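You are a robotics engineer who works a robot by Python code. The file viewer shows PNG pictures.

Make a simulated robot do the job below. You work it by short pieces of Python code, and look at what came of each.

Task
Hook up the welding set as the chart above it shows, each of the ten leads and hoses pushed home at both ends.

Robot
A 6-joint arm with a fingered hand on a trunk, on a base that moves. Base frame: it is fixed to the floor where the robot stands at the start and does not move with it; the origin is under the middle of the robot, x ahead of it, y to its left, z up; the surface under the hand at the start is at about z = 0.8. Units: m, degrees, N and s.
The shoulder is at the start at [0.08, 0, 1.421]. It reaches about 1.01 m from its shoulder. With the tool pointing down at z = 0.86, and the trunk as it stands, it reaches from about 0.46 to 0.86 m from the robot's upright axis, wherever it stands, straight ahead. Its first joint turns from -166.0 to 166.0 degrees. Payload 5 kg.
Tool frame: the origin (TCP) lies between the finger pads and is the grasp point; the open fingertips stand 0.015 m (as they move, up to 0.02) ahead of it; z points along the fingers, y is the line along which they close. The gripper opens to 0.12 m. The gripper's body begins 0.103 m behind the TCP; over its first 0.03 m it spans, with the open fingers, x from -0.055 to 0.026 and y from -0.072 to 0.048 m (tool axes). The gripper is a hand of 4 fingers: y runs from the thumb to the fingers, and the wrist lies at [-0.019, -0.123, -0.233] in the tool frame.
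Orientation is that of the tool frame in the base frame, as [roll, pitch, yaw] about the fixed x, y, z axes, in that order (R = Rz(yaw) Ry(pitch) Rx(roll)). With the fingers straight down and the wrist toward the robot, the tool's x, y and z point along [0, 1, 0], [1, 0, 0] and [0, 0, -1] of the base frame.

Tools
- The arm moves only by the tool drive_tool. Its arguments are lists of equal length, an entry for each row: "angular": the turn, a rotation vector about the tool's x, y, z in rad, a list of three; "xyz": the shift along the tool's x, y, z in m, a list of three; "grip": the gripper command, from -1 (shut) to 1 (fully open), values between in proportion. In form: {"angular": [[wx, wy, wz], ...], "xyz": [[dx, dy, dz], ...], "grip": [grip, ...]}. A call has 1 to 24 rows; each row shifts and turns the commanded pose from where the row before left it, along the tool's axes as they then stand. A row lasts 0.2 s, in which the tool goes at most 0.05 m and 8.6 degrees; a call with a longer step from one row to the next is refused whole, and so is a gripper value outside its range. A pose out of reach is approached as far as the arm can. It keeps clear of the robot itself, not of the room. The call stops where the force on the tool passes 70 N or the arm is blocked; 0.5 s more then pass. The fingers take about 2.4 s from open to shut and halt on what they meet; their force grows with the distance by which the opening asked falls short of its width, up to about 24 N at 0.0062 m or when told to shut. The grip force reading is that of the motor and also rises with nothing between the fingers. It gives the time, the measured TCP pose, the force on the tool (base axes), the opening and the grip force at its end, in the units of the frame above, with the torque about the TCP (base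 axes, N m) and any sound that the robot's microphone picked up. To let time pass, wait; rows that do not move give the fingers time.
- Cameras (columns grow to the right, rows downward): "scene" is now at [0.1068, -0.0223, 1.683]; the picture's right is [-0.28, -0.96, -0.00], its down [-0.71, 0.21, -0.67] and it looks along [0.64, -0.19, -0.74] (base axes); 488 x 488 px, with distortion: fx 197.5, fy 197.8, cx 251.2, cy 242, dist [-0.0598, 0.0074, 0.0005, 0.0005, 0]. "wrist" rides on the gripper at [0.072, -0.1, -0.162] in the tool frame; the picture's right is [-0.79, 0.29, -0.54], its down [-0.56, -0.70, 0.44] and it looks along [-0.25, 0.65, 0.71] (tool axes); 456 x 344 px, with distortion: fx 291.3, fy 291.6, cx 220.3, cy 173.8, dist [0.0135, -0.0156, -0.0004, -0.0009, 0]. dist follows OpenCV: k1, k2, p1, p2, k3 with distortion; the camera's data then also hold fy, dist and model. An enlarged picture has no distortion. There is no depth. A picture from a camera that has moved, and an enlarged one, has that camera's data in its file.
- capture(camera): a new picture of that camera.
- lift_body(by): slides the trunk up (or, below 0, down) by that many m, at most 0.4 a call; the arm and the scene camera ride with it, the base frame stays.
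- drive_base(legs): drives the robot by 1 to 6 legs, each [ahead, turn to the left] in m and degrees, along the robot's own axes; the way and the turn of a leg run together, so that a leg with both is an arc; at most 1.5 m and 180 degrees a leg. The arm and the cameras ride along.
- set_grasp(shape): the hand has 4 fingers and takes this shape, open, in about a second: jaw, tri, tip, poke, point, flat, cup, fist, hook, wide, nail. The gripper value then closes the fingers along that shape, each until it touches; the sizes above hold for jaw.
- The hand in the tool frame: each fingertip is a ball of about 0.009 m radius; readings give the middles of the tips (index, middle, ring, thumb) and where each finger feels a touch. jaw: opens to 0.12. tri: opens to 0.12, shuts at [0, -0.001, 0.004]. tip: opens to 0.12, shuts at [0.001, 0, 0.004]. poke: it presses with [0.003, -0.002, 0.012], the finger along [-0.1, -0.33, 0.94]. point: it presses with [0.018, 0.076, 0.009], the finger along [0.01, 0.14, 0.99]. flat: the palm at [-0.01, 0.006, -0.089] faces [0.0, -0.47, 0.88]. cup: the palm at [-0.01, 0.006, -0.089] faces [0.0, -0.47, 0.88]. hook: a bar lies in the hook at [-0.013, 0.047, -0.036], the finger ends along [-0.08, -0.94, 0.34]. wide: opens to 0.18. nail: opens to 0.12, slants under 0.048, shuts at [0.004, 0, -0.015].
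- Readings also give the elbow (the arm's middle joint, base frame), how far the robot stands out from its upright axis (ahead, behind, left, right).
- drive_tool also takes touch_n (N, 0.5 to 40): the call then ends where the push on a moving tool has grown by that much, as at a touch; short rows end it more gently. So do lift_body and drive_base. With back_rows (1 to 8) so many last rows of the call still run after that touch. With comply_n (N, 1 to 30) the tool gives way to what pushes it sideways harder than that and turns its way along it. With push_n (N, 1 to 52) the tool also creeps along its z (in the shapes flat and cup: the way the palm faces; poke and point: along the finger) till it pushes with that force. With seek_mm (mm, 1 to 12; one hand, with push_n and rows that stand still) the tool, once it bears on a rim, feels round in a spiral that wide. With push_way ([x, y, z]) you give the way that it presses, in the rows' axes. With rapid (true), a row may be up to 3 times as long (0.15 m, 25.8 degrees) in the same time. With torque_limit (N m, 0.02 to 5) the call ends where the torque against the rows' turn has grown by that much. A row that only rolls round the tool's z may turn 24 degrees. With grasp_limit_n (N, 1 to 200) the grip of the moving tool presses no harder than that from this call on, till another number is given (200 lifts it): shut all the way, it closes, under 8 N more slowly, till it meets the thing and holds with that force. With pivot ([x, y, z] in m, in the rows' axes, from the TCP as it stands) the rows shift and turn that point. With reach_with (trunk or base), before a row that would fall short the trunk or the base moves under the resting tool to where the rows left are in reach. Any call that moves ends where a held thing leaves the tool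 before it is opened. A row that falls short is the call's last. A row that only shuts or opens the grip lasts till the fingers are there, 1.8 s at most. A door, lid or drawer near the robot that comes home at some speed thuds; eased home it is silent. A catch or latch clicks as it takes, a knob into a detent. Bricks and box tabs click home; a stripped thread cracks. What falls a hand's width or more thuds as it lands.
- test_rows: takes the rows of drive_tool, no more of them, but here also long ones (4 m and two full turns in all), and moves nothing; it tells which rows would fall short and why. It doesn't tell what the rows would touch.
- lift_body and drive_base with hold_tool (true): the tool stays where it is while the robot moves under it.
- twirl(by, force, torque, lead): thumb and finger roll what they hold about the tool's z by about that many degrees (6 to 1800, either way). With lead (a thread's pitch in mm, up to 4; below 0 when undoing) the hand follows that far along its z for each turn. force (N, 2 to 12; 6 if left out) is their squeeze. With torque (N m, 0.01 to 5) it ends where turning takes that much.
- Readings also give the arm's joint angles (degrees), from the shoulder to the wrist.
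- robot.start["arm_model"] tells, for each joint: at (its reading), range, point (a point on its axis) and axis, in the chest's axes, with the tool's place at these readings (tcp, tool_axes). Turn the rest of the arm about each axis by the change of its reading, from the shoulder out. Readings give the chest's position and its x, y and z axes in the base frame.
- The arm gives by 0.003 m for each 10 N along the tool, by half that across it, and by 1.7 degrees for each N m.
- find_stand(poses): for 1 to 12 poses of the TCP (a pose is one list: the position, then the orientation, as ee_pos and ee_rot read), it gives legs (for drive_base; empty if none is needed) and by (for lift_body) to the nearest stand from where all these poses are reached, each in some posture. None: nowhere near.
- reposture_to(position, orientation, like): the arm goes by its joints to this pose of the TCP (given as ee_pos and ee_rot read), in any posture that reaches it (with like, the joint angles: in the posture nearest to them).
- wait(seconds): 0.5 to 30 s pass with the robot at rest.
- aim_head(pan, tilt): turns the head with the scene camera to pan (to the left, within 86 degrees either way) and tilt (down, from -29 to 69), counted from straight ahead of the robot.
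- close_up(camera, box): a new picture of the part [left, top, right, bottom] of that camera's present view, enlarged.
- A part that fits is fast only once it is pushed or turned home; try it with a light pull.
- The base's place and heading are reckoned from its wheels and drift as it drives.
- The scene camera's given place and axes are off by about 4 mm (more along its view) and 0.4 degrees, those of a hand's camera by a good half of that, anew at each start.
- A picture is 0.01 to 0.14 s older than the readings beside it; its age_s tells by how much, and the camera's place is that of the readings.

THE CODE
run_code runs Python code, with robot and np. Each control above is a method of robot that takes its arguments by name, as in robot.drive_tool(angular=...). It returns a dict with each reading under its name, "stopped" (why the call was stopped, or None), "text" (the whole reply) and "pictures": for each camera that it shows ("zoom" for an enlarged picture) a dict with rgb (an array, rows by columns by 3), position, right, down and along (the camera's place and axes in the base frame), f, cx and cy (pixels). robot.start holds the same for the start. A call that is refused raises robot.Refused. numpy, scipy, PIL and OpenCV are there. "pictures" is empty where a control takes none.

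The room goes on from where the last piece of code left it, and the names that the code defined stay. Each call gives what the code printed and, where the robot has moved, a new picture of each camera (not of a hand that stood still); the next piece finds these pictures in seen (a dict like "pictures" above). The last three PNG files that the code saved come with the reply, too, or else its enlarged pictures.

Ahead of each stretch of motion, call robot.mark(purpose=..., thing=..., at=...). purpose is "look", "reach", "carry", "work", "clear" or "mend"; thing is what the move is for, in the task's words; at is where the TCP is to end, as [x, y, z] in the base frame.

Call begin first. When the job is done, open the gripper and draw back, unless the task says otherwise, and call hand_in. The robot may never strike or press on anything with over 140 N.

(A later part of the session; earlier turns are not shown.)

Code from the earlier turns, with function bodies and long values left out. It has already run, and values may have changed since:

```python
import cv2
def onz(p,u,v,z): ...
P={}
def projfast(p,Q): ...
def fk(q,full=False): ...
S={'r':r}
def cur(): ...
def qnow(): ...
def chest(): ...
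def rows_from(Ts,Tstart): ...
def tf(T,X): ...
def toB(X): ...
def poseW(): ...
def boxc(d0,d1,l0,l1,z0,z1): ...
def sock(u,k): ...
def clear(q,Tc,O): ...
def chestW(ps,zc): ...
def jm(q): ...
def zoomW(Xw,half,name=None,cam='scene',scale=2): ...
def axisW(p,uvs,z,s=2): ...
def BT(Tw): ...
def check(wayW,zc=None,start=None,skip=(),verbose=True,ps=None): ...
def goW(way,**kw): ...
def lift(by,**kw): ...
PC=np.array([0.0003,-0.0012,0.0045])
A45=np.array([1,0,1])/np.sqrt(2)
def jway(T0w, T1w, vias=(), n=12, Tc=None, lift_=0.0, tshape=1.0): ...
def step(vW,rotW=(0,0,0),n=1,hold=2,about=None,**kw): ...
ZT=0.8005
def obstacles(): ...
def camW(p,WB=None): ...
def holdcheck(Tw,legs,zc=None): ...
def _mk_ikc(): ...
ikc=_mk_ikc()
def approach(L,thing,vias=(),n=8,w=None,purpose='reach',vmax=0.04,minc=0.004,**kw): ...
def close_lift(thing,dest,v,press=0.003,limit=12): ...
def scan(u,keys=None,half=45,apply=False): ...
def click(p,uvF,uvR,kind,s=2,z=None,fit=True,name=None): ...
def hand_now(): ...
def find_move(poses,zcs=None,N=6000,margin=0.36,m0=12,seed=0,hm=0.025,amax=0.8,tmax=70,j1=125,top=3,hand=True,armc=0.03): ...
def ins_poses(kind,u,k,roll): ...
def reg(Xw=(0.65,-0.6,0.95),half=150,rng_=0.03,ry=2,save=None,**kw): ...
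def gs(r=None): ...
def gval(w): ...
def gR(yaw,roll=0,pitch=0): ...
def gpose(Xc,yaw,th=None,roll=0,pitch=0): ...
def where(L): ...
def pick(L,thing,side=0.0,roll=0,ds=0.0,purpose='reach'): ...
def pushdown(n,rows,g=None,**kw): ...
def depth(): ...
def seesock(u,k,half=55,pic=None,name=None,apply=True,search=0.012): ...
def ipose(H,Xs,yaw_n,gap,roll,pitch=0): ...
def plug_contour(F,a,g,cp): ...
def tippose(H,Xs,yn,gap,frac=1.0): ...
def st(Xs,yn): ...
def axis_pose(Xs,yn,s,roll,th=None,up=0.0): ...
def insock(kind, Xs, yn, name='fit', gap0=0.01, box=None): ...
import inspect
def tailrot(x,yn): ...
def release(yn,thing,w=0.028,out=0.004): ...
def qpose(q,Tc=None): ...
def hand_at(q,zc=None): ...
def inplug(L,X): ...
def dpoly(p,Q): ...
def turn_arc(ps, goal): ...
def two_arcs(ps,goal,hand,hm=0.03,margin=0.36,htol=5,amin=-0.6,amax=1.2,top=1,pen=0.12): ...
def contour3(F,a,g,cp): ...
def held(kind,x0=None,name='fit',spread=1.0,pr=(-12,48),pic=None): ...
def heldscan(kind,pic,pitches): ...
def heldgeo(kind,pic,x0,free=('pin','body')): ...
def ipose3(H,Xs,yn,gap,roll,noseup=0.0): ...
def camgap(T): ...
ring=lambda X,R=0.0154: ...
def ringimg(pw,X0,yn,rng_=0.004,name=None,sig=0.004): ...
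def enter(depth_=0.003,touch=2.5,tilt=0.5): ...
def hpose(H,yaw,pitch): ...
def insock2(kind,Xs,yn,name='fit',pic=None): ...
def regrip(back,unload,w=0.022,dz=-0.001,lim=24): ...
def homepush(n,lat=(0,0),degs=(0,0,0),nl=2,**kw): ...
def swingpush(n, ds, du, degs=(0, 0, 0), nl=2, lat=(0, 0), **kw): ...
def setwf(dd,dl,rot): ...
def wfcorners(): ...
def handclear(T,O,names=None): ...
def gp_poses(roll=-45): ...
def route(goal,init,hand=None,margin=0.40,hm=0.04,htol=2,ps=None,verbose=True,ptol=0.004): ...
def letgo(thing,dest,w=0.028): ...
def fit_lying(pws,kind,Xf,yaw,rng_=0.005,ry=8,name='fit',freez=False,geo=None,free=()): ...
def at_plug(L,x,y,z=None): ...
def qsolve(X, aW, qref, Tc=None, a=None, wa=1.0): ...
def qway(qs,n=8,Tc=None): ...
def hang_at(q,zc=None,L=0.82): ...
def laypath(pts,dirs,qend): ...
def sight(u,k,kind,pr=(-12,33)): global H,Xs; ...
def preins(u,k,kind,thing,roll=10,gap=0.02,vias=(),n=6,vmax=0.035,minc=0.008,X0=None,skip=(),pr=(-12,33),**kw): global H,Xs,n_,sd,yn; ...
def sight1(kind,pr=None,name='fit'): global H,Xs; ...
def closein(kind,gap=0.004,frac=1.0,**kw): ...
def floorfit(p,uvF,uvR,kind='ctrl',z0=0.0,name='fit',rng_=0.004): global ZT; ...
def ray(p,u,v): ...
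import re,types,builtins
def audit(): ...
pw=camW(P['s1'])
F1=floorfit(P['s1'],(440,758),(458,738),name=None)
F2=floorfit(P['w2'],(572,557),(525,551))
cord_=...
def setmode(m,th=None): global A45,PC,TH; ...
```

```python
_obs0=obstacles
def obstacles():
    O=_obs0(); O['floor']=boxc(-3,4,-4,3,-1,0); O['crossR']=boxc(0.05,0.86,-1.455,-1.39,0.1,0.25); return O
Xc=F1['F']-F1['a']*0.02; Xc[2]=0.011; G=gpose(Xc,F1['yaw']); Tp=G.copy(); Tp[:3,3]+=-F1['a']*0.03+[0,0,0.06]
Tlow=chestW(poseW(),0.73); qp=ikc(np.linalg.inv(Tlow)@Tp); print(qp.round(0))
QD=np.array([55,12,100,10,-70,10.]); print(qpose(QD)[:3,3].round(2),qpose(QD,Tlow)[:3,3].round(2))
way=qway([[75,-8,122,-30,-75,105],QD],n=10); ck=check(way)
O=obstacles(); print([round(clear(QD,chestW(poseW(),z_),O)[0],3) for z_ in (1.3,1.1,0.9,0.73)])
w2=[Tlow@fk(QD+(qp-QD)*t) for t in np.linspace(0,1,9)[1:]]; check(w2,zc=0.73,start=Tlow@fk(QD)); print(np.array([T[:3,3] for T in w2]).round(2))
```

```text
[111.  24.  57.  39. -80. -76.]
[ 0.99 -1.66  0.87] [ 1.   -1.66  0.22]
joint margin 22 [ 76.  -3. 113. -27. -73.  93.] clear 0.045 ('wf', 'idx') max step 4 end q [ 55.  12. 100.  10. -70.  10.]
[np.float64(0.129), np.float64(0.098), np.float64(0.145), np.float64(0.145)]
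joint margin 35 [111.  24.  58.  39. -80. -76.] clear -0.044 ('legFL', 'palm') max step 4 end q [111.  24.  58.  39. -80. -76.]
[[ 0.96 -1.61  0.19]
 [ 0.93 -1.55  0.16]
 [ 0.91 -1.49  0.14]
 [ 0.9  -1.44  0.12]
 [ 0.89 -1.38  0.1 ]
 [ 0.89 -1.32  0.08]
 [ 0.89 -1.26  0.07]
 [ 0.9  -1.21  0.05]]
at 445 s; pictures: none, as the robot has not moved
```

```python
for QD in ([62,10,82,35,-78,-50],[68,10,82,35,-78,-60],[72,8,82,35,-78,-60]):
    QD=np.array(QD,float); print(qpose(QD)[:3,3].round(2),qpose(QD,Tlow)[:3,3].round(2))
    way=qway([[72,-8,118,-25,-75,95],QD],n=12); ck=check(way)
    print([round(clear(QD,chestW(poseW(),z_),O)[0],3) for z_ in (1.3,1.1,0.9,0.73)])
    ctrl=[QD,np.r_[100,10,80,39,-80,-72],qp]; w2=[Tlow@fk(ctrl[0]*(1-t)**2+2*t*(1-t)*ctrl[1]+t*t*ctrl[2]) for t in np.linspace(0,1,9)[1:]]; check(w2,zc=0.73,start=Tlow@fk(QD))
```

```text
[ 1.09 -1.6   0.73] [ 1.09 -1.6   0.08]
joint margin 25 [ 80.  -4. 110. -31. -73.  99.] clear 0.006 ('table', 'idx') max step 5 end q [ 62.  10.  82.  35. -78. -50.]
[np.float64(0.088), np.float64(0.089), np.float64(0.108), np.float64(0.091)]
joint margin 35 [110.  22.  59.  39. -80. -75.] clear 0.019 ('legFL', 'palm2') max step 3 end q [111.  24.  58.  39. -80. -76.]
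[ 1.04 -1.55  0.73] [ 1.05 -1.56  0.08]
joint margin 25 [ 80.  -4. 110. -31. -73.  98.] clear 0.004 ('table', 'idxPIP') max step 5 end q [ 68.  10.  82.  35. -78. -60.]
[np.float64(0.07), np.float64(0.071), np.float64(0.085), np.float64(0.085)]
joint margin 35 [110.  22.  59.  39. -80. -75.] clear 0.020 ('legFL', 'palm2') max step 3 end q [111.  24.  58.  39. -80. -76.]
[ 1.05 -1.52  0.71] [ 1.05 -1.52  0.06]
joint margin 25 [ 80.  -4. 110. -31. -73.  99.] clear 0.004 ('table', 'idxPIP') max step 5 end q [ 72.   8.  82.  35. -78. -60.]
[np.float64(0.063), np.float64(0.082), np.float64(0.087), np.float64(0.072)]
joint margin 35 [110.  22.  59.  39. -80. -75.] clear 0.028 ('legFL', 'palm2') max step 3 end q [111.  24.  58.  39. -80. -76.]
at 445 s; pictures: none, as the robot has not moved
```

```python
QD=np.array([52,22,92,25,-76,-30.]); print(qpose(QD)[:3,3].round(2),qpose(QD,Tlow)[:3,3].round(2))
way=qway([[72,-4,120,-25,-75,95],QD],n=12); ck=check(way); cs=[round(clear(QD,chestW(poseW(),z_),O)[0],3) for z_ in (1.3,1.1,0.9,0.73)]; print(cs)
if ck and ck[0]>3 and ck[1]>0.02 and min(cs)>0.04:
    robot.mark(purpose='mend',thing='pink lead (fallen to the floor)',at=toB(G[:3,3]).tolist())
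    r=goW(way,grip=0.0,vmax=0.045,quiet=True,grasp_limit_n=5); print(r['stopped'])
    r=robot.set_grasp(shape='nail'); S['r']=r; S['grip']=1.0
    r=lift(-0.33)
    if not r['stopped']: r=lift(max(-0.33,r['trunk travel left (down, up)'][0]+0.008))
    print(r['trunk travel left (down, up)'])
```

```text
[ 1.01 -1.73  0.9 ] [ 1.02 -1.73  0.26]
joint margin 23 [ 77.  -1. 112. -28. -73.  94.] clear 0.033 ('wf', 'idx') max step 4 end q [ 52.  22.  92.  25. -76. -30.]
[np.float64(0.215), np.float64(0.093), np.float64(0.128), np.float64(0.141)]
None
stopped: None | time_s: 455.8 | ee_pos: [0.9115, -1.1918, 0.5743] | chest position: [1.5157, -0.8381, 1.0468]
stopped: None | time_s: 460.4 | ee_pos: [0.9108, -1.1922, 0.2581] | chest position: [1.5151, -0.838, 0.7321]
[-0.008, 0.832]
at 460 s; pictures: scene, wrist
```

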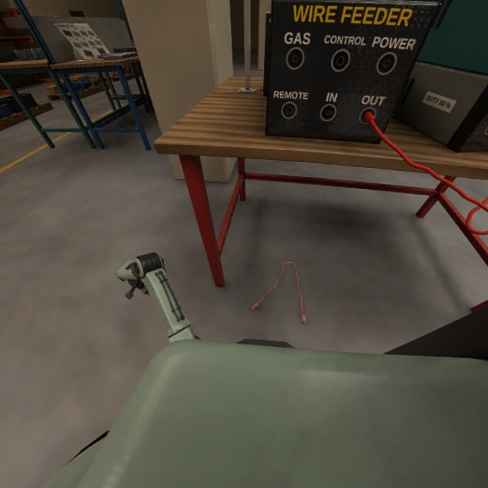

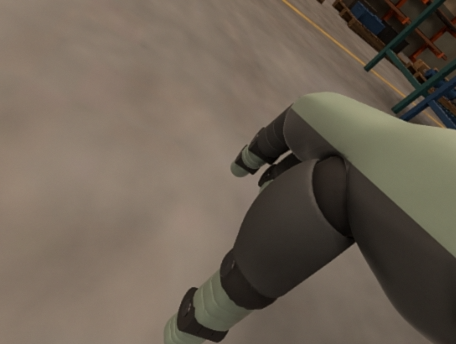

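```python
z=zoomW(F1['F'],22,'s1',cam='scene')
F1=floorfit(P['s1'],*[(projfast(camW(P['s1']),X_)[0]*2+.5) for X_ in (F1['F'],F1['F']-F1['a']*0.03)],rng_=0.012)
p=robot.capture(camera='scene')['pictures']['scene']; print('leg foot',onz(camW(p),221,287,0).round(3))
Xc=F1['F']-F1['a']*0.02; Xc[2]=0.011; G=gpose(Xc,F1['yaw']); Tp=G.copy(); Tp[:3,3]+=-F1['a']*0.03+[0,0,0.05]
Tc=S['WB']@chest(); qp=ikc(np.linalg.inv(Tc)@Tp)
way=qway([np.r_[70,5,100,35,-80,-60],np.r_[108,8,92,39,-80,-72],qp],n=12); ck=check(way+[G]); print(np.array([T[:3,3] for T in way]).round(2))
ang,xyz=rows_from([BT(T) for T in way+[G]],cur()); print(robot.test_rows(angular=ang,xyz=xyz,grip=[0]*len(ang))['text'])
```

```text
lying F [ 0.9388 -1.2413  0.0097] yaw -39.6 shift [-1.4 -1.7 -3.8] score 0.43
leg foot [ 0.843 -1.437  0.   ]
joint margin 36 [ 91.  11.  89.  36. -79. -64.] clear 0.003 ('legFL', 'palm2') max step 6 end q [110.  21.  51.  40. -70. -78.]
[[ 1.01 -1.68  0.23]
 [ 0.99 -1.63  0.21]
 [ 0.97 -1.57  0.19]
 [ 0.96 -1.52  0.17]
 [ 0.94 -1.47  0.16]
 [ 0.93 -1.42  0.14]
 [ 0.92 -1.37  0.13]
 [ 0.91 -1.32  0.11]
 [ 0.9  -1.28  0.1 ]
 [ 0.9  -1.25  0.08]
 [ 0.9  -1.22  0.06]
 [ 0.9  -1.21  0.04]]
would fall short: row 13 (row 13: the arm would meet the robot's body; short by 0.051 m and 0.0 degrees; the last pose is in reach with the trunk moved by 0.05 m; with reach_with the robot looks for a place from which the rows are in reach)
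fingertips at the last pose, as now bent (base frame): [[0.974, -0.724, -0.009], [1.03, -0.674, 0.047], [1.023, -0.651, 0.052], [1.097, -0.664, -0.008]]
at 464 s; pictures: scene, wrist, s1.png, fit.png
```

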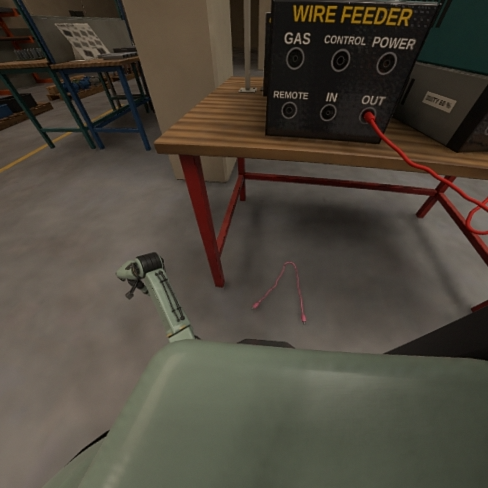

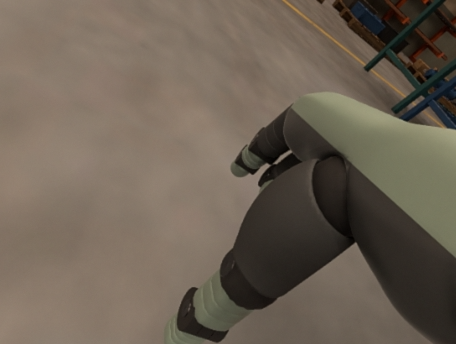

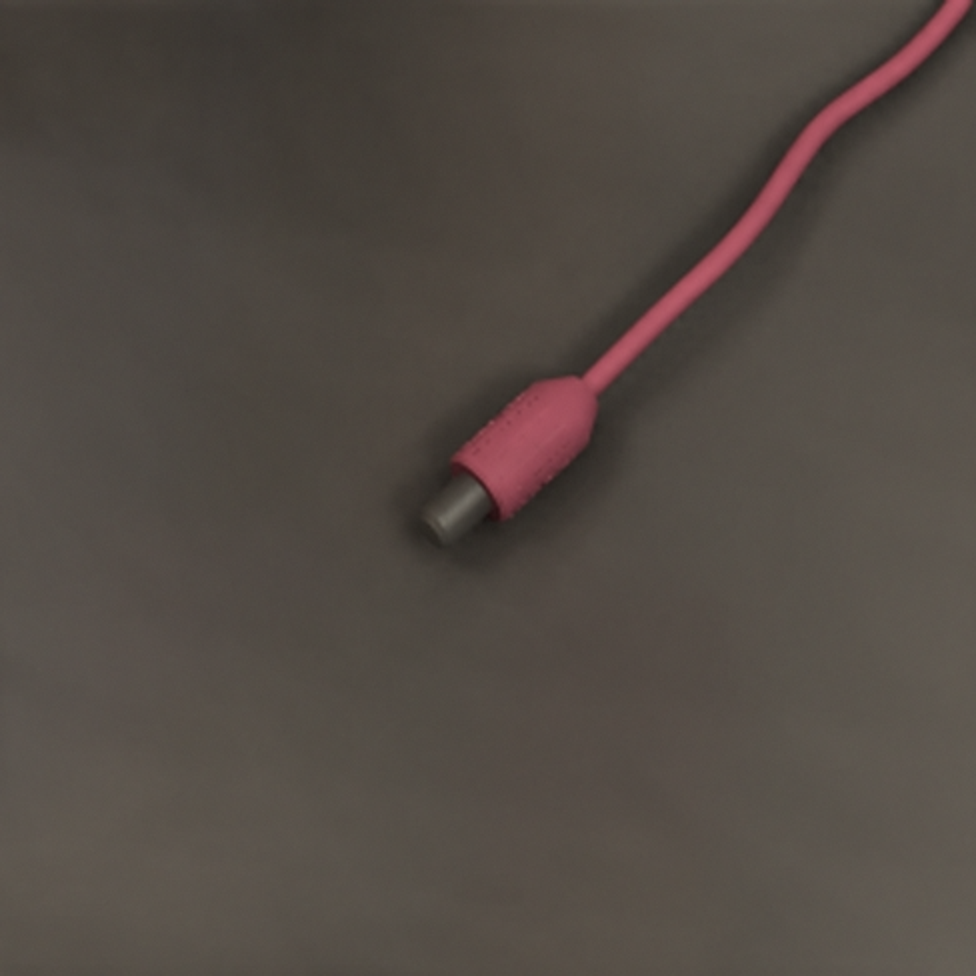

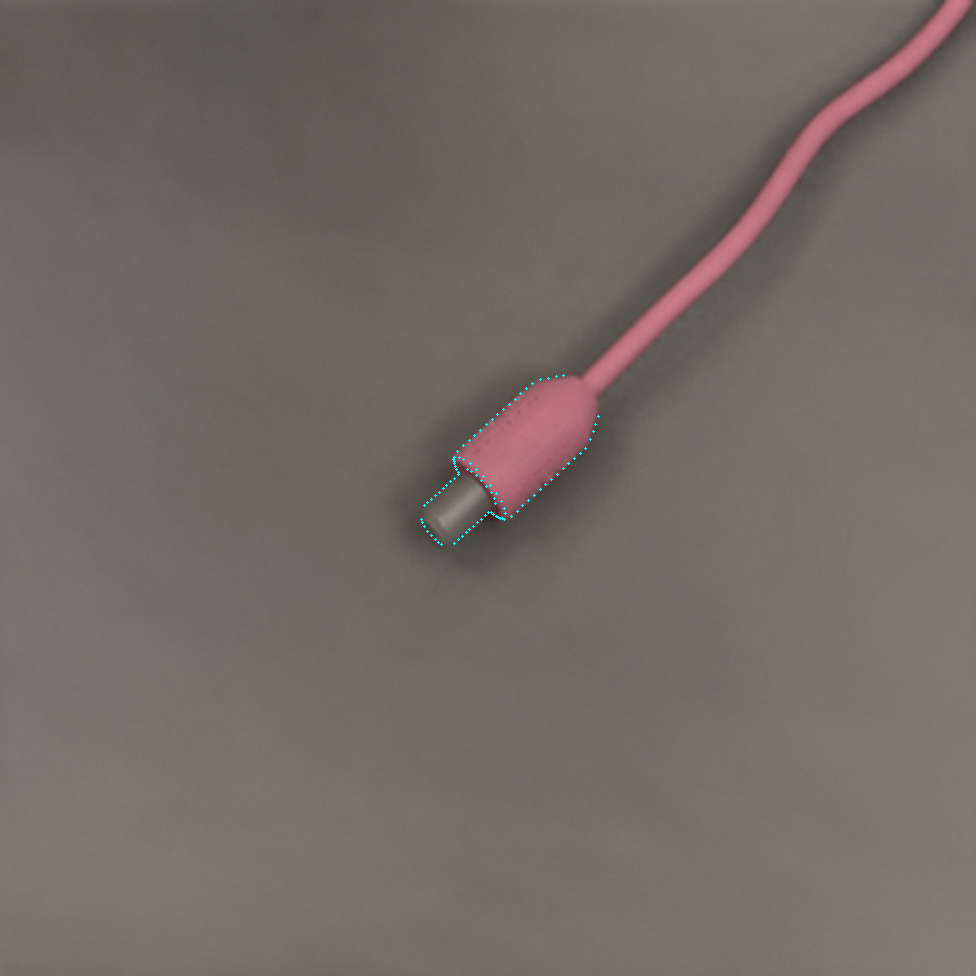

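```python
for dz in (0.03,0.04,0.05): q=ikc(np.linalg.inv(chestW(poseW(),0.732+dz))@G); print(dz,None if q is None else q.round(0))
r=lift(0.04)
Tc=S['WB']@chest(); qp=ikc(np.linalg.inv(Tc)@Tp)
way=qway([np.r_[62,0,105,35,-80,-65],np.r_[108,0,98,39,-80,-72],qp],n=12); ck=check(way+[G]); G2=G.copy(); G2[2,3]-=0.008
ang,xyz=rows_from([BT(T) for T in way+[G,G2]],cur()); print(robot.test_rows(angular=ang,xyz=xyz,grip=[-0.5]*len(ang))['text'])
```

```text
0.03 [110.  25.  38.  43. -64. -84.]
0.04 [110.  27.  32.  44. -61. -87.]
0.05 [110.  30.  24.  46. -57. -91.]
stopped: None | time_s: 467.6 | ee_pos: [0.9116, -1.1919, 0.2976] | chest position: [1.5153, -0.8385, 0.7684]
joint margin 22 [110.  26.  36.  44. -62. -86.] clear 0.004 ('floor', 'idx') max step 8 end q [110.  26.  36.  44. -62. -86.]
every row is in reach
fingertips at the last pose, as now bent (base frame): [[0.973, -0.724, -0.016], [1.029, -0.674, 0.04], [1.023, -0.651, 0.045], [1.096, -0.664, -0.016]]
at 468 s; pictures: scene, wrist
```

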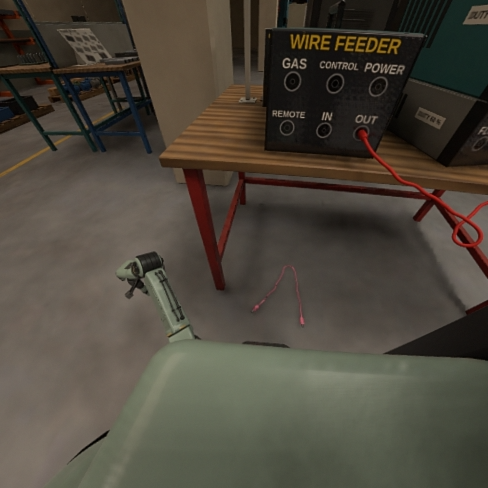

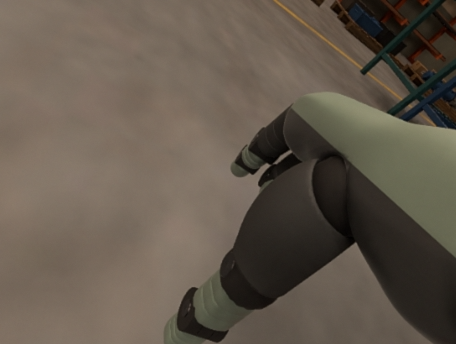

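```python
ck=check(way)
if ck[1]>0.015:
    r=goW(way,grip=gval(0.033),vmax=0.04,quiet=True); print(r['stopped'])
    def refit(L,half=55,rng_=0.007,ry=10):
        global ZT
        z=zoomW(L['F']-L['a']*0.01,half,'w1',cam='wrist',scale=0); zt=ZT; ZT=L.get('z0',ZT)
        try: L2=fit_lying([camW(z)],L['kind'],L['F'],L['yaw'],rng_=rng_,ry=ry)
        finally: ZT=zt
        if 'z0' in L: L2['z0']=L['z0']
        return L2
    F1b=refit(F1); gs()
```

```text
joint margin 32 [111.  25.  46.  40. -70. -79.] clear 0.034 ('legFL', 'palm2') max step 8 end q [111.  25.  46.  40. -70. -79.]
None
lying F [ 0.9367 -1.2453  0.0097] yaw -40.7 shift [-2.2 -4.  -1.2] score 0.57
  grip 473.7 0.0345 0.1 [0.0028, 0.0255, -0.0149] [0.0031, -0.0266, -0.0157] None
at 474 s; pictures: scene, wrist, fit.png
```

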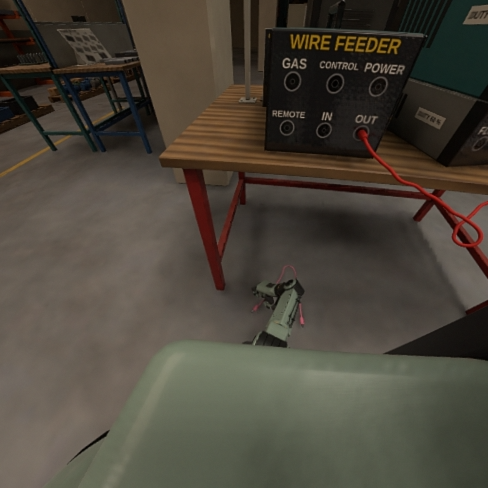

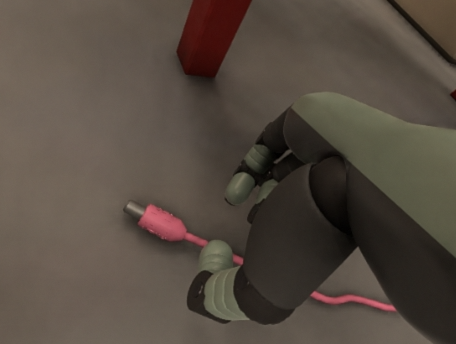

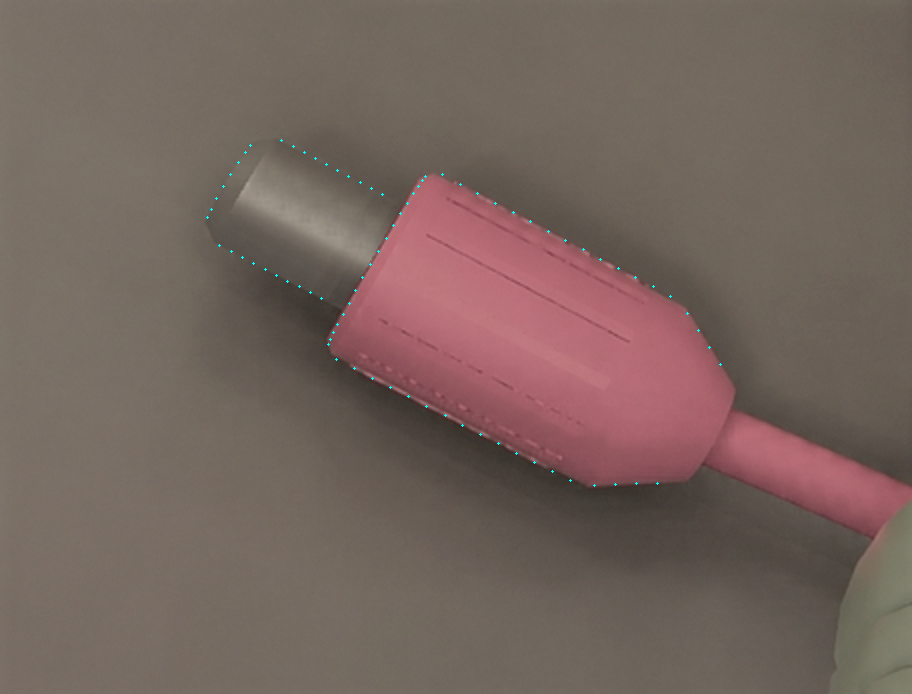

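```python
Gp=pick(F1b,'pink lead (fallen to the floor)',ds=0.002,purpose='mend')
r=pushdown(3,2)
r=pushdown(3,3,g=-1,grasp_limit_n=7); gs()
r=step([0.005,0,0.04],n=5,hold=0); gs()
H=held('ctrl',pr=(-20,25)); depth()
```

```text
down: stopped in row 4: th Pc err mm [ 4.5 -1.  -1. ] touch [[-0.0011, 0.0208, -0.0068], None, None, [-0.002, -0.0189, -0.0066]] [[0.0028, 0.0255, -0.0149], [-0.0118, -0.0046, -0.055], [-0.0319, -0.0081, -0.0655], [0.0032, -0.0265, -0.0171]]
None 476.9 Pc [ 0.9238 -1.2315  0.0102] [[0.0028, 0.0255, -0.0149], [-0.0118, -0.0046, -0.055], [-0.0319, -0.0081, -0.0655], [0.0032, -0.0265, -0.0171]] [[-0.0023, 0.021, -0.0069], None, None, [-0.0018, -0.0193, -0.007]]
  F W [ 1.  -0.2  1.5] T W [-0.06  0.06  0.03] tips [0.0028, 0.0255, -0.0149] [0.0032, -0.0265, -0.0171]
None 478.0 Pc [ 0.9241 -1.2311  0.0104] [[0.0052, 0.0152, -0.0137], [-0.0111, -0.0041, -0.0551], [-0.0319, -0.0081, -0.0655], [0.0029, -0.02, -0.0158]] [[0.004, 0.0107, -0.0115], None, None, [0.0014, -0.0117, -0.011]]
  F W [-0.3 -0.2  2.7] T W [-0.017  0.036 -0.02 ] tips [0.0052, 0.0152, -0.0137] [0.0029, -0.02, -0.0158]
  grip 478.0 0.0161 4.0 [0.0052, 0.0152, -0.0137] [0.0029, -0.02, -0.0158] ([0.004, 0.0107, -0.0115], [0.0014, -0.0117, -0.011])
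   None 479.5 TCP W [ 0.9279 -1.2344  0.0348] {}
  F W [-0.2  0.5  0.2] T W [ 0.003 -0.031 -0.01 ] tips [0.0052, 0.0152, -0.0137] [0.0029, -0.02, -0.0158]
  grip 479.5 0.0132 2.5 [0.0052, 0.0152, -0.0137] [0.0029, -0.02, -0.0158] ([0.0036, 0.0081, -0.0137], [0.0037, -0.0111, -0.0161])
held [-0.1 -0.3 19.3 -1.8  6.3] score 0.52 tip [ 0.0378 -0.0026 -0.0124] next [(0.52, 7), (0.32, -3)]
  axis above tip middles mm 2.8 1.1
at 480 s; pictures: scene, wrist, fit.png
```

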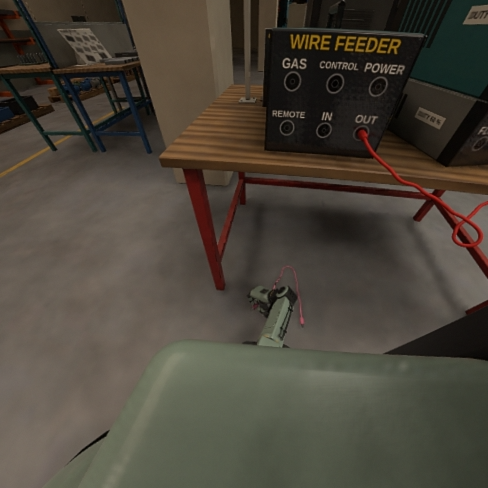

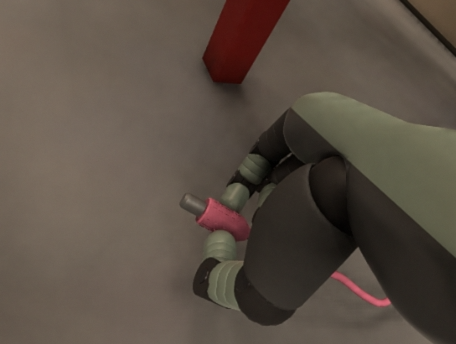

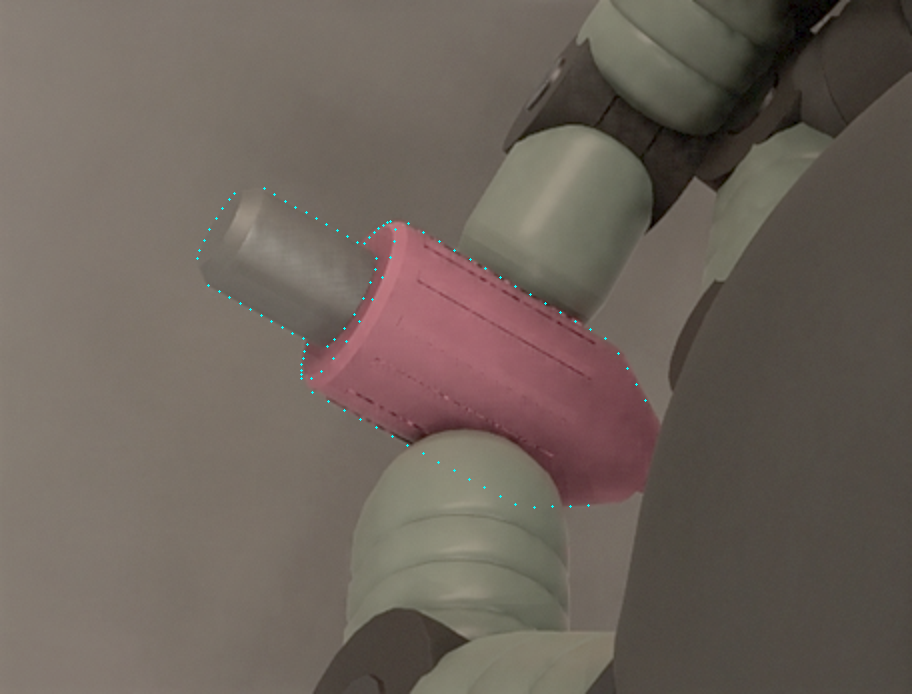

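```python
r=step([0.01,0,0.02],n=2,hold=1,grasp_limit_n=12); gs()
H=held('ctrl',x0=H['x'],pr=(-15,30)); depth()
print(qnow().round(0))
qe=qsolve([1.08,-1.72,0.62],[0,0,1],[55,22,100,0,-60,60],a=H['a'],wa=0.3); print(qe.round(0))
way=qway([np.r_[108,2,102,39,-80,-65],np.r_[70,-2,118,20,-70,0],qe],n=14); ck=check(way); print(np.array([np.r_[T[:3,3],T[:3,:3]@H['a']] for T in way]).round(2))
ang,xyz=rows_from([BT(T) for T in way],cur()); print(robot.test_rows(angular=ang,xyz=xyz,grip=[-1]*len(ang))['text'])
```

```text
None 480.4 TCP W [ 0.9391 -1.2335  0.0538] {}
  F W [ 0.2  0.2 -0.8] T W [ 0.011 -0.072  0.03 ] tips [0.0046, 0.0138, -0.0135] [0.002, -0.02, -0.0156]
  grip 480.4 0.0123 5.6 [0.0046, 0.0138, -0.0135] [0.002, -0.02, -0.0156] ([0.004, 0.0072, -0.0144], [0.0026, -0.0114, -0.0159])
held [ 0.2 -0.2 19.7 -4.3  6.8] score 0.49 tip [ 0.0378 -0.0045 -0.0131] next [(0.43, 11), (0.41, 1)]
  axis above tip middles mm 3.6 2.0
[110.  15.  63.  39. -74. -72.]
[ 46.   8. 130.  17. -49.  84.]
joint margin 5 [ 46.   8. 130.  17. -49.  84.] clear 0.021 ('legFL', 'idxPIP') max step 6 end q [ 46.   8. 130.  17. -49.  84.]
[[ 0.93 -1.24  0.08  0.8  -0.6   0.07]
 [ 0.93 -1.25  0.1   0.79 -0.61  0.04]
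 [ 0.93 -1.28  0.13  0.77 -0.63  0.02]
 [ 0.93 -1.31  0.15  0.75 -0.66  0.02]
 [ 0.93 -1.34  0.18  0.71 -0.7   0.04]
 [ 0.93 -1.38  0.21  0.67 -0.74  0.07]
 [ 0.94 -1.42  0.24  0.61 -0.78  0.13]
 [ 0.94 -1.47  0.27  0.55 -0.8   0.22]
 [ 0.95 -1.52  0.31  0.49 -0.8   0.34]
 [ 0.97 -1.57  0.36  0.42 -0.76  0.49]
 [ 0.99 -1.63  0.41  0.34 -0.67  0.66]
 [ 1.01 -1.67  0.47  0.26 -0.5   0.83]
 [ 1.05 -1.71  0.54  0.15 -0.28  0.95]
 [ 1.08 -1.74  0.62  0.   -0.    1.  ]]
every row is in reach
fingertips at the last pose, as now bent (base frame): [[0.96, -1.202, 0.619], [0.994, -1.157, 0.601], [1.0, -1.152, 0.579], [0.993, -1.211, 0.618]]
at 481 s; pictures: scene, wrist, fit.png
```

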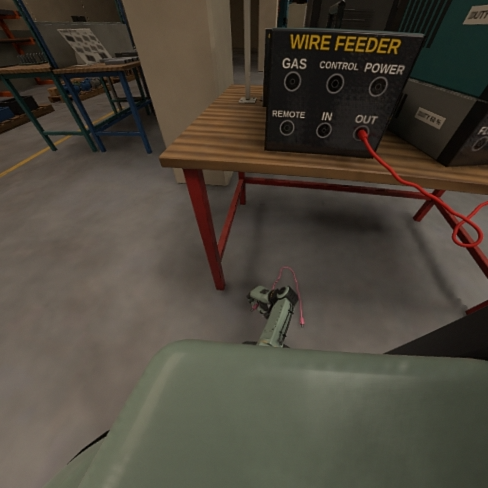

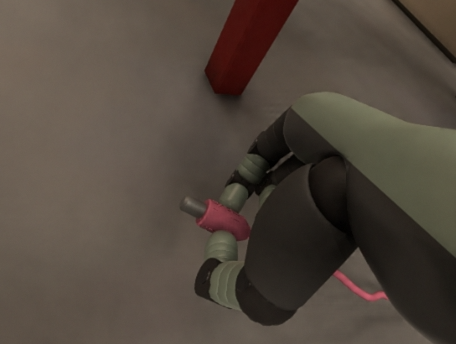

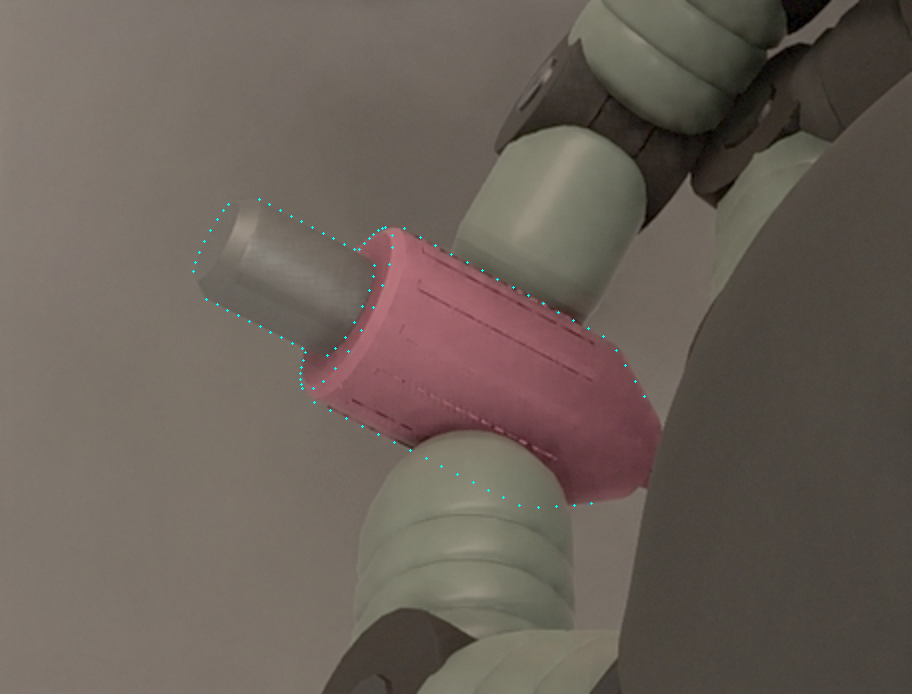

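```python
r=goW(way,vmax=0.04,quiet=True); print(r['stopped']); gs()
if not r['stopped']:
    O=obstacles(); print([round(clear(qnow(),chestW(poseW(),z_),O)[0],3) for z_ in (0.9,1.0,1.1,1.2,1.38)])
    r=lift(0.31); gs()
    if not r['stopped']: r=lift(0.31); gs()
    H=held('ctrl',x0=H['x'],pr=(-15,30)); depth()
```

```text
None
  grip 485.6 0.012 11.7 [0.0052, 0.0132, -0.0149] [0.0026, -0.019, -0.0169] ([0.0052, 0.007, -0.0152], [0.0029, -0.0109, -0.0176])
[np.float64(0.185), np.float64(0.183), np.float64(0.214), np.float64(0.276), np.float64(0.4)]
stopped: None | time_s: 490.1 | ee_pos: [0.974, -1.2205, 0.9231] | chest position: [1.515, -0.8369, 1.0763]
  grip 490.1 0.0114 11.5 [0.0052, 0.0128, -0.0147] [0.0026, -0.019, -0.0169] ([0.005, 0.0079, -0.0143], [0.0037, -0.0112, -0.0162])
stopped: None | time_s: 494.4 | ee_pos: [0.973, -1.2195, 1.232] | chest position: [1.5153, -0.8381, 1.3897]
  grip 494.4 0.0116 11.6 [0.0052, 0.0128, -0.0147] [0.0026, -0.019, -0.0169] ([0.0038, 0.0077, -0.0152], [0.0039, -0.0107, -0.0162])
held [-0.6  0.1 19.2 -4.1 12.2] score 0.70 tip [ 0.0379 -0.0045 -0.0171] next [(0.69, 13), (0.47, -7)]
  axis above tip middles mm 4.9 3.1
at 495 s; pictures: scene, wrist, fit.png
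```

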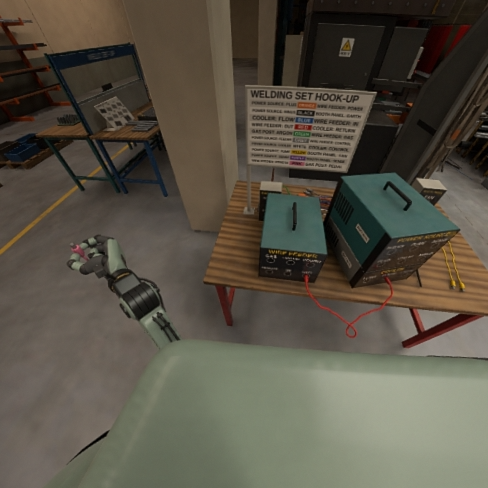

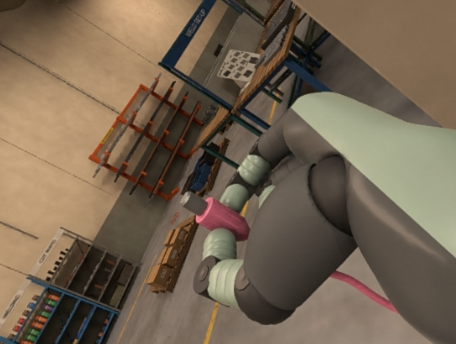

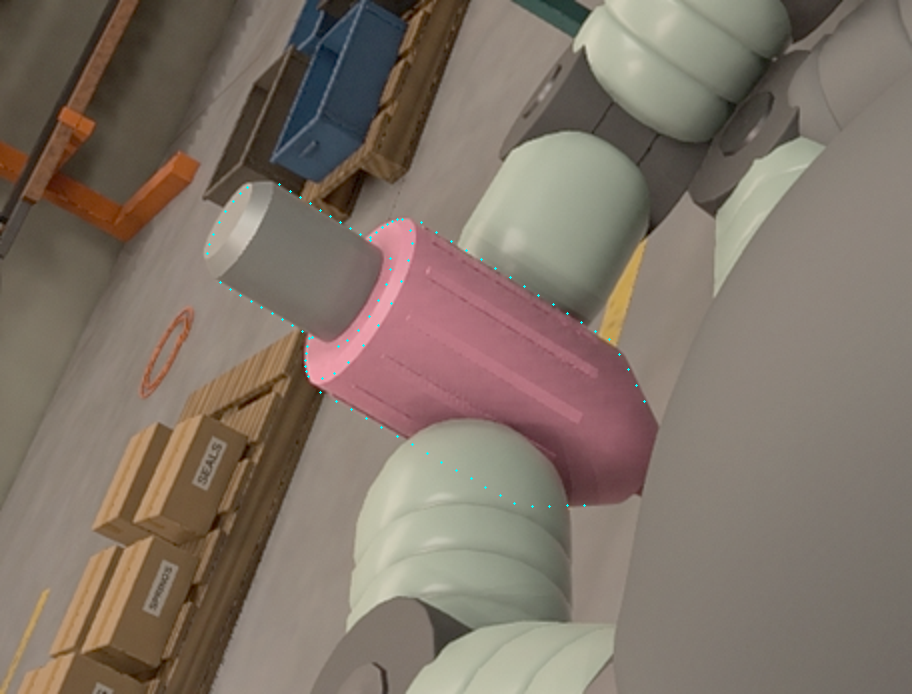

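```python
robot.mark(purpose='carry',thing='pink lead',at=toB(sock('wf','REMOTE')+[0.03,0,0]).tolist())
q0_=qsolve([1.05,-1.75,1.62],[0,0,1],qnow()+[0,45,-5,0,-30,0],a=H['a'],wa=0.2)
qa=qsolve([0.80,-1.55,1.76],[-0.1,-0.1,1],q0_+[25,15,-20,0,0,0],a=H['a'],wa=0.15); qb=qsolve([0.53,-1.39,1.68],[-0.5,-0.1,0.85],qa+[10,10,-30,-10,0,20],a=H['a'],wa=0.1)
for q in (q0_,qa,qb): T=qpose(q); print(q.round(0),tf(T,PC).round(3),(T[:3,:3]@H['a']).round(2))
way=qway([q0_,q0_,qa,qa,qb],n=16); ck=check(way); print(np.array([T[:3,3] for T in way]).round(2))
```

```text
[ 50.  68. 117.  23. -98.  93.] [ 1.05 -1.75  1.62] [0.01 0.01 1.  ]
[ 76.  93.  82.  22. -98.  89.] [ 0.8  -1.55  1.76] [-0.1  -0.1   0.99]
[ 84. 110.  17.  -5. -57.  96.] [ 0.531 -1.39   1.68 ] [-0.27 -0.02  0.96]
joint margin 4 [ 84. 110.  18.  -5. -58.  96.] clear 0.207 ('chart', 'idx') max step 5 end q [ 84. 110.  18.  -5. -58.  96.]
[[ 1.05 -1.77  1.33]
 [ 1.03 -1.79  1.41]
 [ 1.02 -1.79  1.48]
 [ 1.   -1.78  1.53]
 [ 0.98 -1.76  1.58]
 [ 0.95 -1.74  1.61]
 [ 0.92 -1.72  1.65]
 [ 0.89 -1.69  1.67]
 [ 0.85 -1.66  1.7 ]
 [ 0.81 -1.63  1.72]
 [ 0.77 -1.6   1.73]
 [ 0.72 -1.57  1.74]
 [ 0.67 -1.54  1.75]
 [ 0.62 -1.5   1.74]
 [ 0.57 -1.45  1.72]
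 [ 0.52 -1.4   1.67]]
at 495 s; pictures: none, as the robot has not moved
```

```python
qb=qsolve([0.555,-1.385,1.655],[-0.15,-0.05,1],qa+[10,10,-30,-10,0,20],a=H['a'],wa=0.1); print(qb.round(0))
way=qway([q0_,q0_,qa,qa,qb],n=16); ck=check(way)
Tg=ipose(H,sock('wf','REMOTE'),0.2,0.06,0); qg=ikc(np.linalg.inv(S['WB']@chest())@Tg); print('qg',qg.round(0))
def laypath(pts,dirs,qend,q=None,wa=0.1):
    q=qnow() if q is None else q; out=[]; n=len(pts)
    for i,(X,a) in enumerate(zip(pts,dirs)):
        q=qsolve(np.array(X),a,q+(qend-q)/(n-i+1),a=H['a'],wa=wa); out.append(qpose(q)); print(q.round(0),end=' ')
    print(); return out
way2=laypath([[0.56,-1.385,1.58],[0.60,-1.385,1.50],[0.67,-1.385,1.39],[0.75,-1.38,1.26],[0.82,-1.36,1.11]],[[-0.2,-0.05,1],[-0.25,-0.05,1],[-0.4,-0.05,0.9],[-0.55,-0.05,0.8],[-0.7,0,0.7]],qg,q=qb)
ck2=check(way2+jway(way2[-1],Tg,vias=[(0.92,-1.3,0.98)],n=5),start=way[-1])
```

```text
[ 85.  92.  53.   1. -69.  91.]
joint margin 5 [ 47.   8. 130.  18. -50.  83.] clear 0.202 ('chart', 'idx') max step 3 end q [ 85.  92.  53.   1. -69.  91.]
qg [  85.   17.   91.  -40. -112.   86.]
[ 84.  81.  65.  -5. -72.  93.] [ 82.  69.  82. -11. -80.  94.] [ 78.  56.  99. -18. -93.  95.] [  74.   41.  112.  -25. -103.   95.] [  72.   26.  115.  -31. -106.  101.] 
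joint margin -0 [  77.   16.  108.  -38. -115.   91.] clear 0.031 ('wf', 'cam') max step 4 end q [  85.   17.   91.  -40. -112.   86.]
at 495 s; pictures: none, as the robot has not moved
```

```python
for zc_ in (1.45,1.5,1.55):
    print(zc_,[ikc(np.linalg.inv(chestW(poseW(),zc_))@ipose(H,sock('wf','REMOTE'),0.2,g,ro)).round(0) for g,ro in ((0.06,0),(-0.005,0),(-0.005,15))], ikc(np.linalg.inv(chestW(poseW(),zc_))@axis_pose(sock('wf','REMOTE'),0.2,0.02,0,th=28)).round(0))
```

```text
1.45 [array([  85.,   16.,   81.,  -38., -104.,   93.]), array([ 86.,  26.,  66., -37., -99.,  96.]), array([  92.,   26.,   71.,  -23., -100.,   89.])] [ 85.  10.  84. -42. -76. 111.]
1.5 [array([ 85.,  16.,  72., -37., -97.,  98.]), array([ 86.,  28.,  55., -36., -92., 101.]), array([ 92.,  26.,  61., -22., -92.,  93.])] [ 85.  11.  74. -44. -69. 117.]
1.55 [array([ 85.,  18.,  61., -36., -90., 104.]), array([ 86.,  32.,  38., -37., -82., 108.]), array([ 92.,  29.,  49., -22., -82.,  97.])] [ 85.  13.  62. -47. -62. 125.]
at 495 s; pictures: none, as the robot has not moved
```

```python
r=lift(0.10)
q0_=qsolve([1.05,-1.75,1.62],[0,0,1],qnow()+[0,35,-5,0,-30,0],a=H['a'],wa=0.2)
qa=qsolve([0.80,-1.55,1.74],[-0.1,-0.1,1],q0_+[25,15,-20,0,0,0],a=H['a'],wa=0.15); qb=qsolve([0.53,-1.385,1.66],[-0.15,-0.05,1],qa+[10,10,-30,-10,0,10],a=H['a'],wa=0.1)
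way=qway([q0_,q0_,qa,qa,qb],n=14); ck=check(way); print(np.array([T[:3,3] for T in way[-5:]]).round(2))
Tg=ipose(H,sock('wf','REMOTE'),0.2,0.06,0); qg=ikc(np.linalg.inv(S['WB']@chest())@Tg)
way2=laypath([[0.535,-1.385,1.58],[0.58,-1.385,1.50],[0.65,-1.385,1.39],[0.73,-1.38,1.26],[0.81,-1.365,1.11]],[[-0.2,-0.05,1],[-0.25,-0.05,1],[-0.4,-0.05,0.9],[-0.55,-0.05,0.8],[-0.7,0,0.7]],qg,q=qb)
ck2=check(way2+jway(way2[-1],Tg,vias=[(0.92,-1.3,0.98)],n=5),start=way[-1])
if ck and ck2 and min(ck[0],ck2[0])>3 and min(ck[1],ck2[1])>0.02:
    r=goW(way,vmax=0.04,quiet=True); gs()
    if not r['stopped']:
        r=robot.wait(seconds=1.0); S['r']=r
        r=goW(way2,vmax=0.035,quiet=True); gs()
        z=zoomW([0.68,-1.33,0.9],55,'s1',cam='scene')
        H=held('ctrl',x0=H['x'],pr=(-5,40)); depth()
```

```text
stopped: None | time_s: 498.8 | ee_pos: [0.9727, -1.2203, 1.3316] | chest position: [1.5151, -0.8392, 1.4867]
joint margin 4 [ 47.   8. 131.  18. -51.  83.] clear 0.189 ('chart', 'idx') max step 3 end q [ 86.  83.  56.   3. -64.  89.]
[[ 0.76 -1.59  1.71]
 [ 0.71 -1.55  1.72]
 [ 0.65 -1.51  1.71]
 [ 0.59 -1.46  1.69]
 [ 0.52 -1.4   1.65]]
[ 85.  72.  66.  -3. -64.  92.] [ 83.  60.  82.  -9. -70.  95.] [ 80.  47.  97. -15. -82.  97.] [ 76.  33. 106. -21. -90. 100.] [ 73.  18. 108. -26. -92. 108.] 
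joint margin 12 [  78.   11.   98.  -34. -103.  100.] clear 0.031 ('wf', 'cam') max step 4 end q [ 85.  16.  75. -37. -99.  97.]
  grip 504.4 0.0119 11.8 [0.0049, 0.0129, -0.0142] [0.0023, -0.0191, -0.0172] ([0.0046, 0.0071, -0.0152], [0.003, -0.0111, -0.0167])
  grip 510.0 0.0121 5.1 [0.0052, 0.0141, -0.0157] [0.0025, -0.0196, -0.0158] ([0.0049, 0.0072, -0.0151], [0.0035, -0.0116, -0.0157])
held [ 0.1 -1.  18.8 -2.  12.4] score 0.67 tip [ 0.038  -0.0033 -0.0159] next [(0.67, 12), (0.67, 12)]
  axis above tip middles mm 2.7 3.0
at 510 s; pictures: scene, wrist, s1.png, fit.png
```

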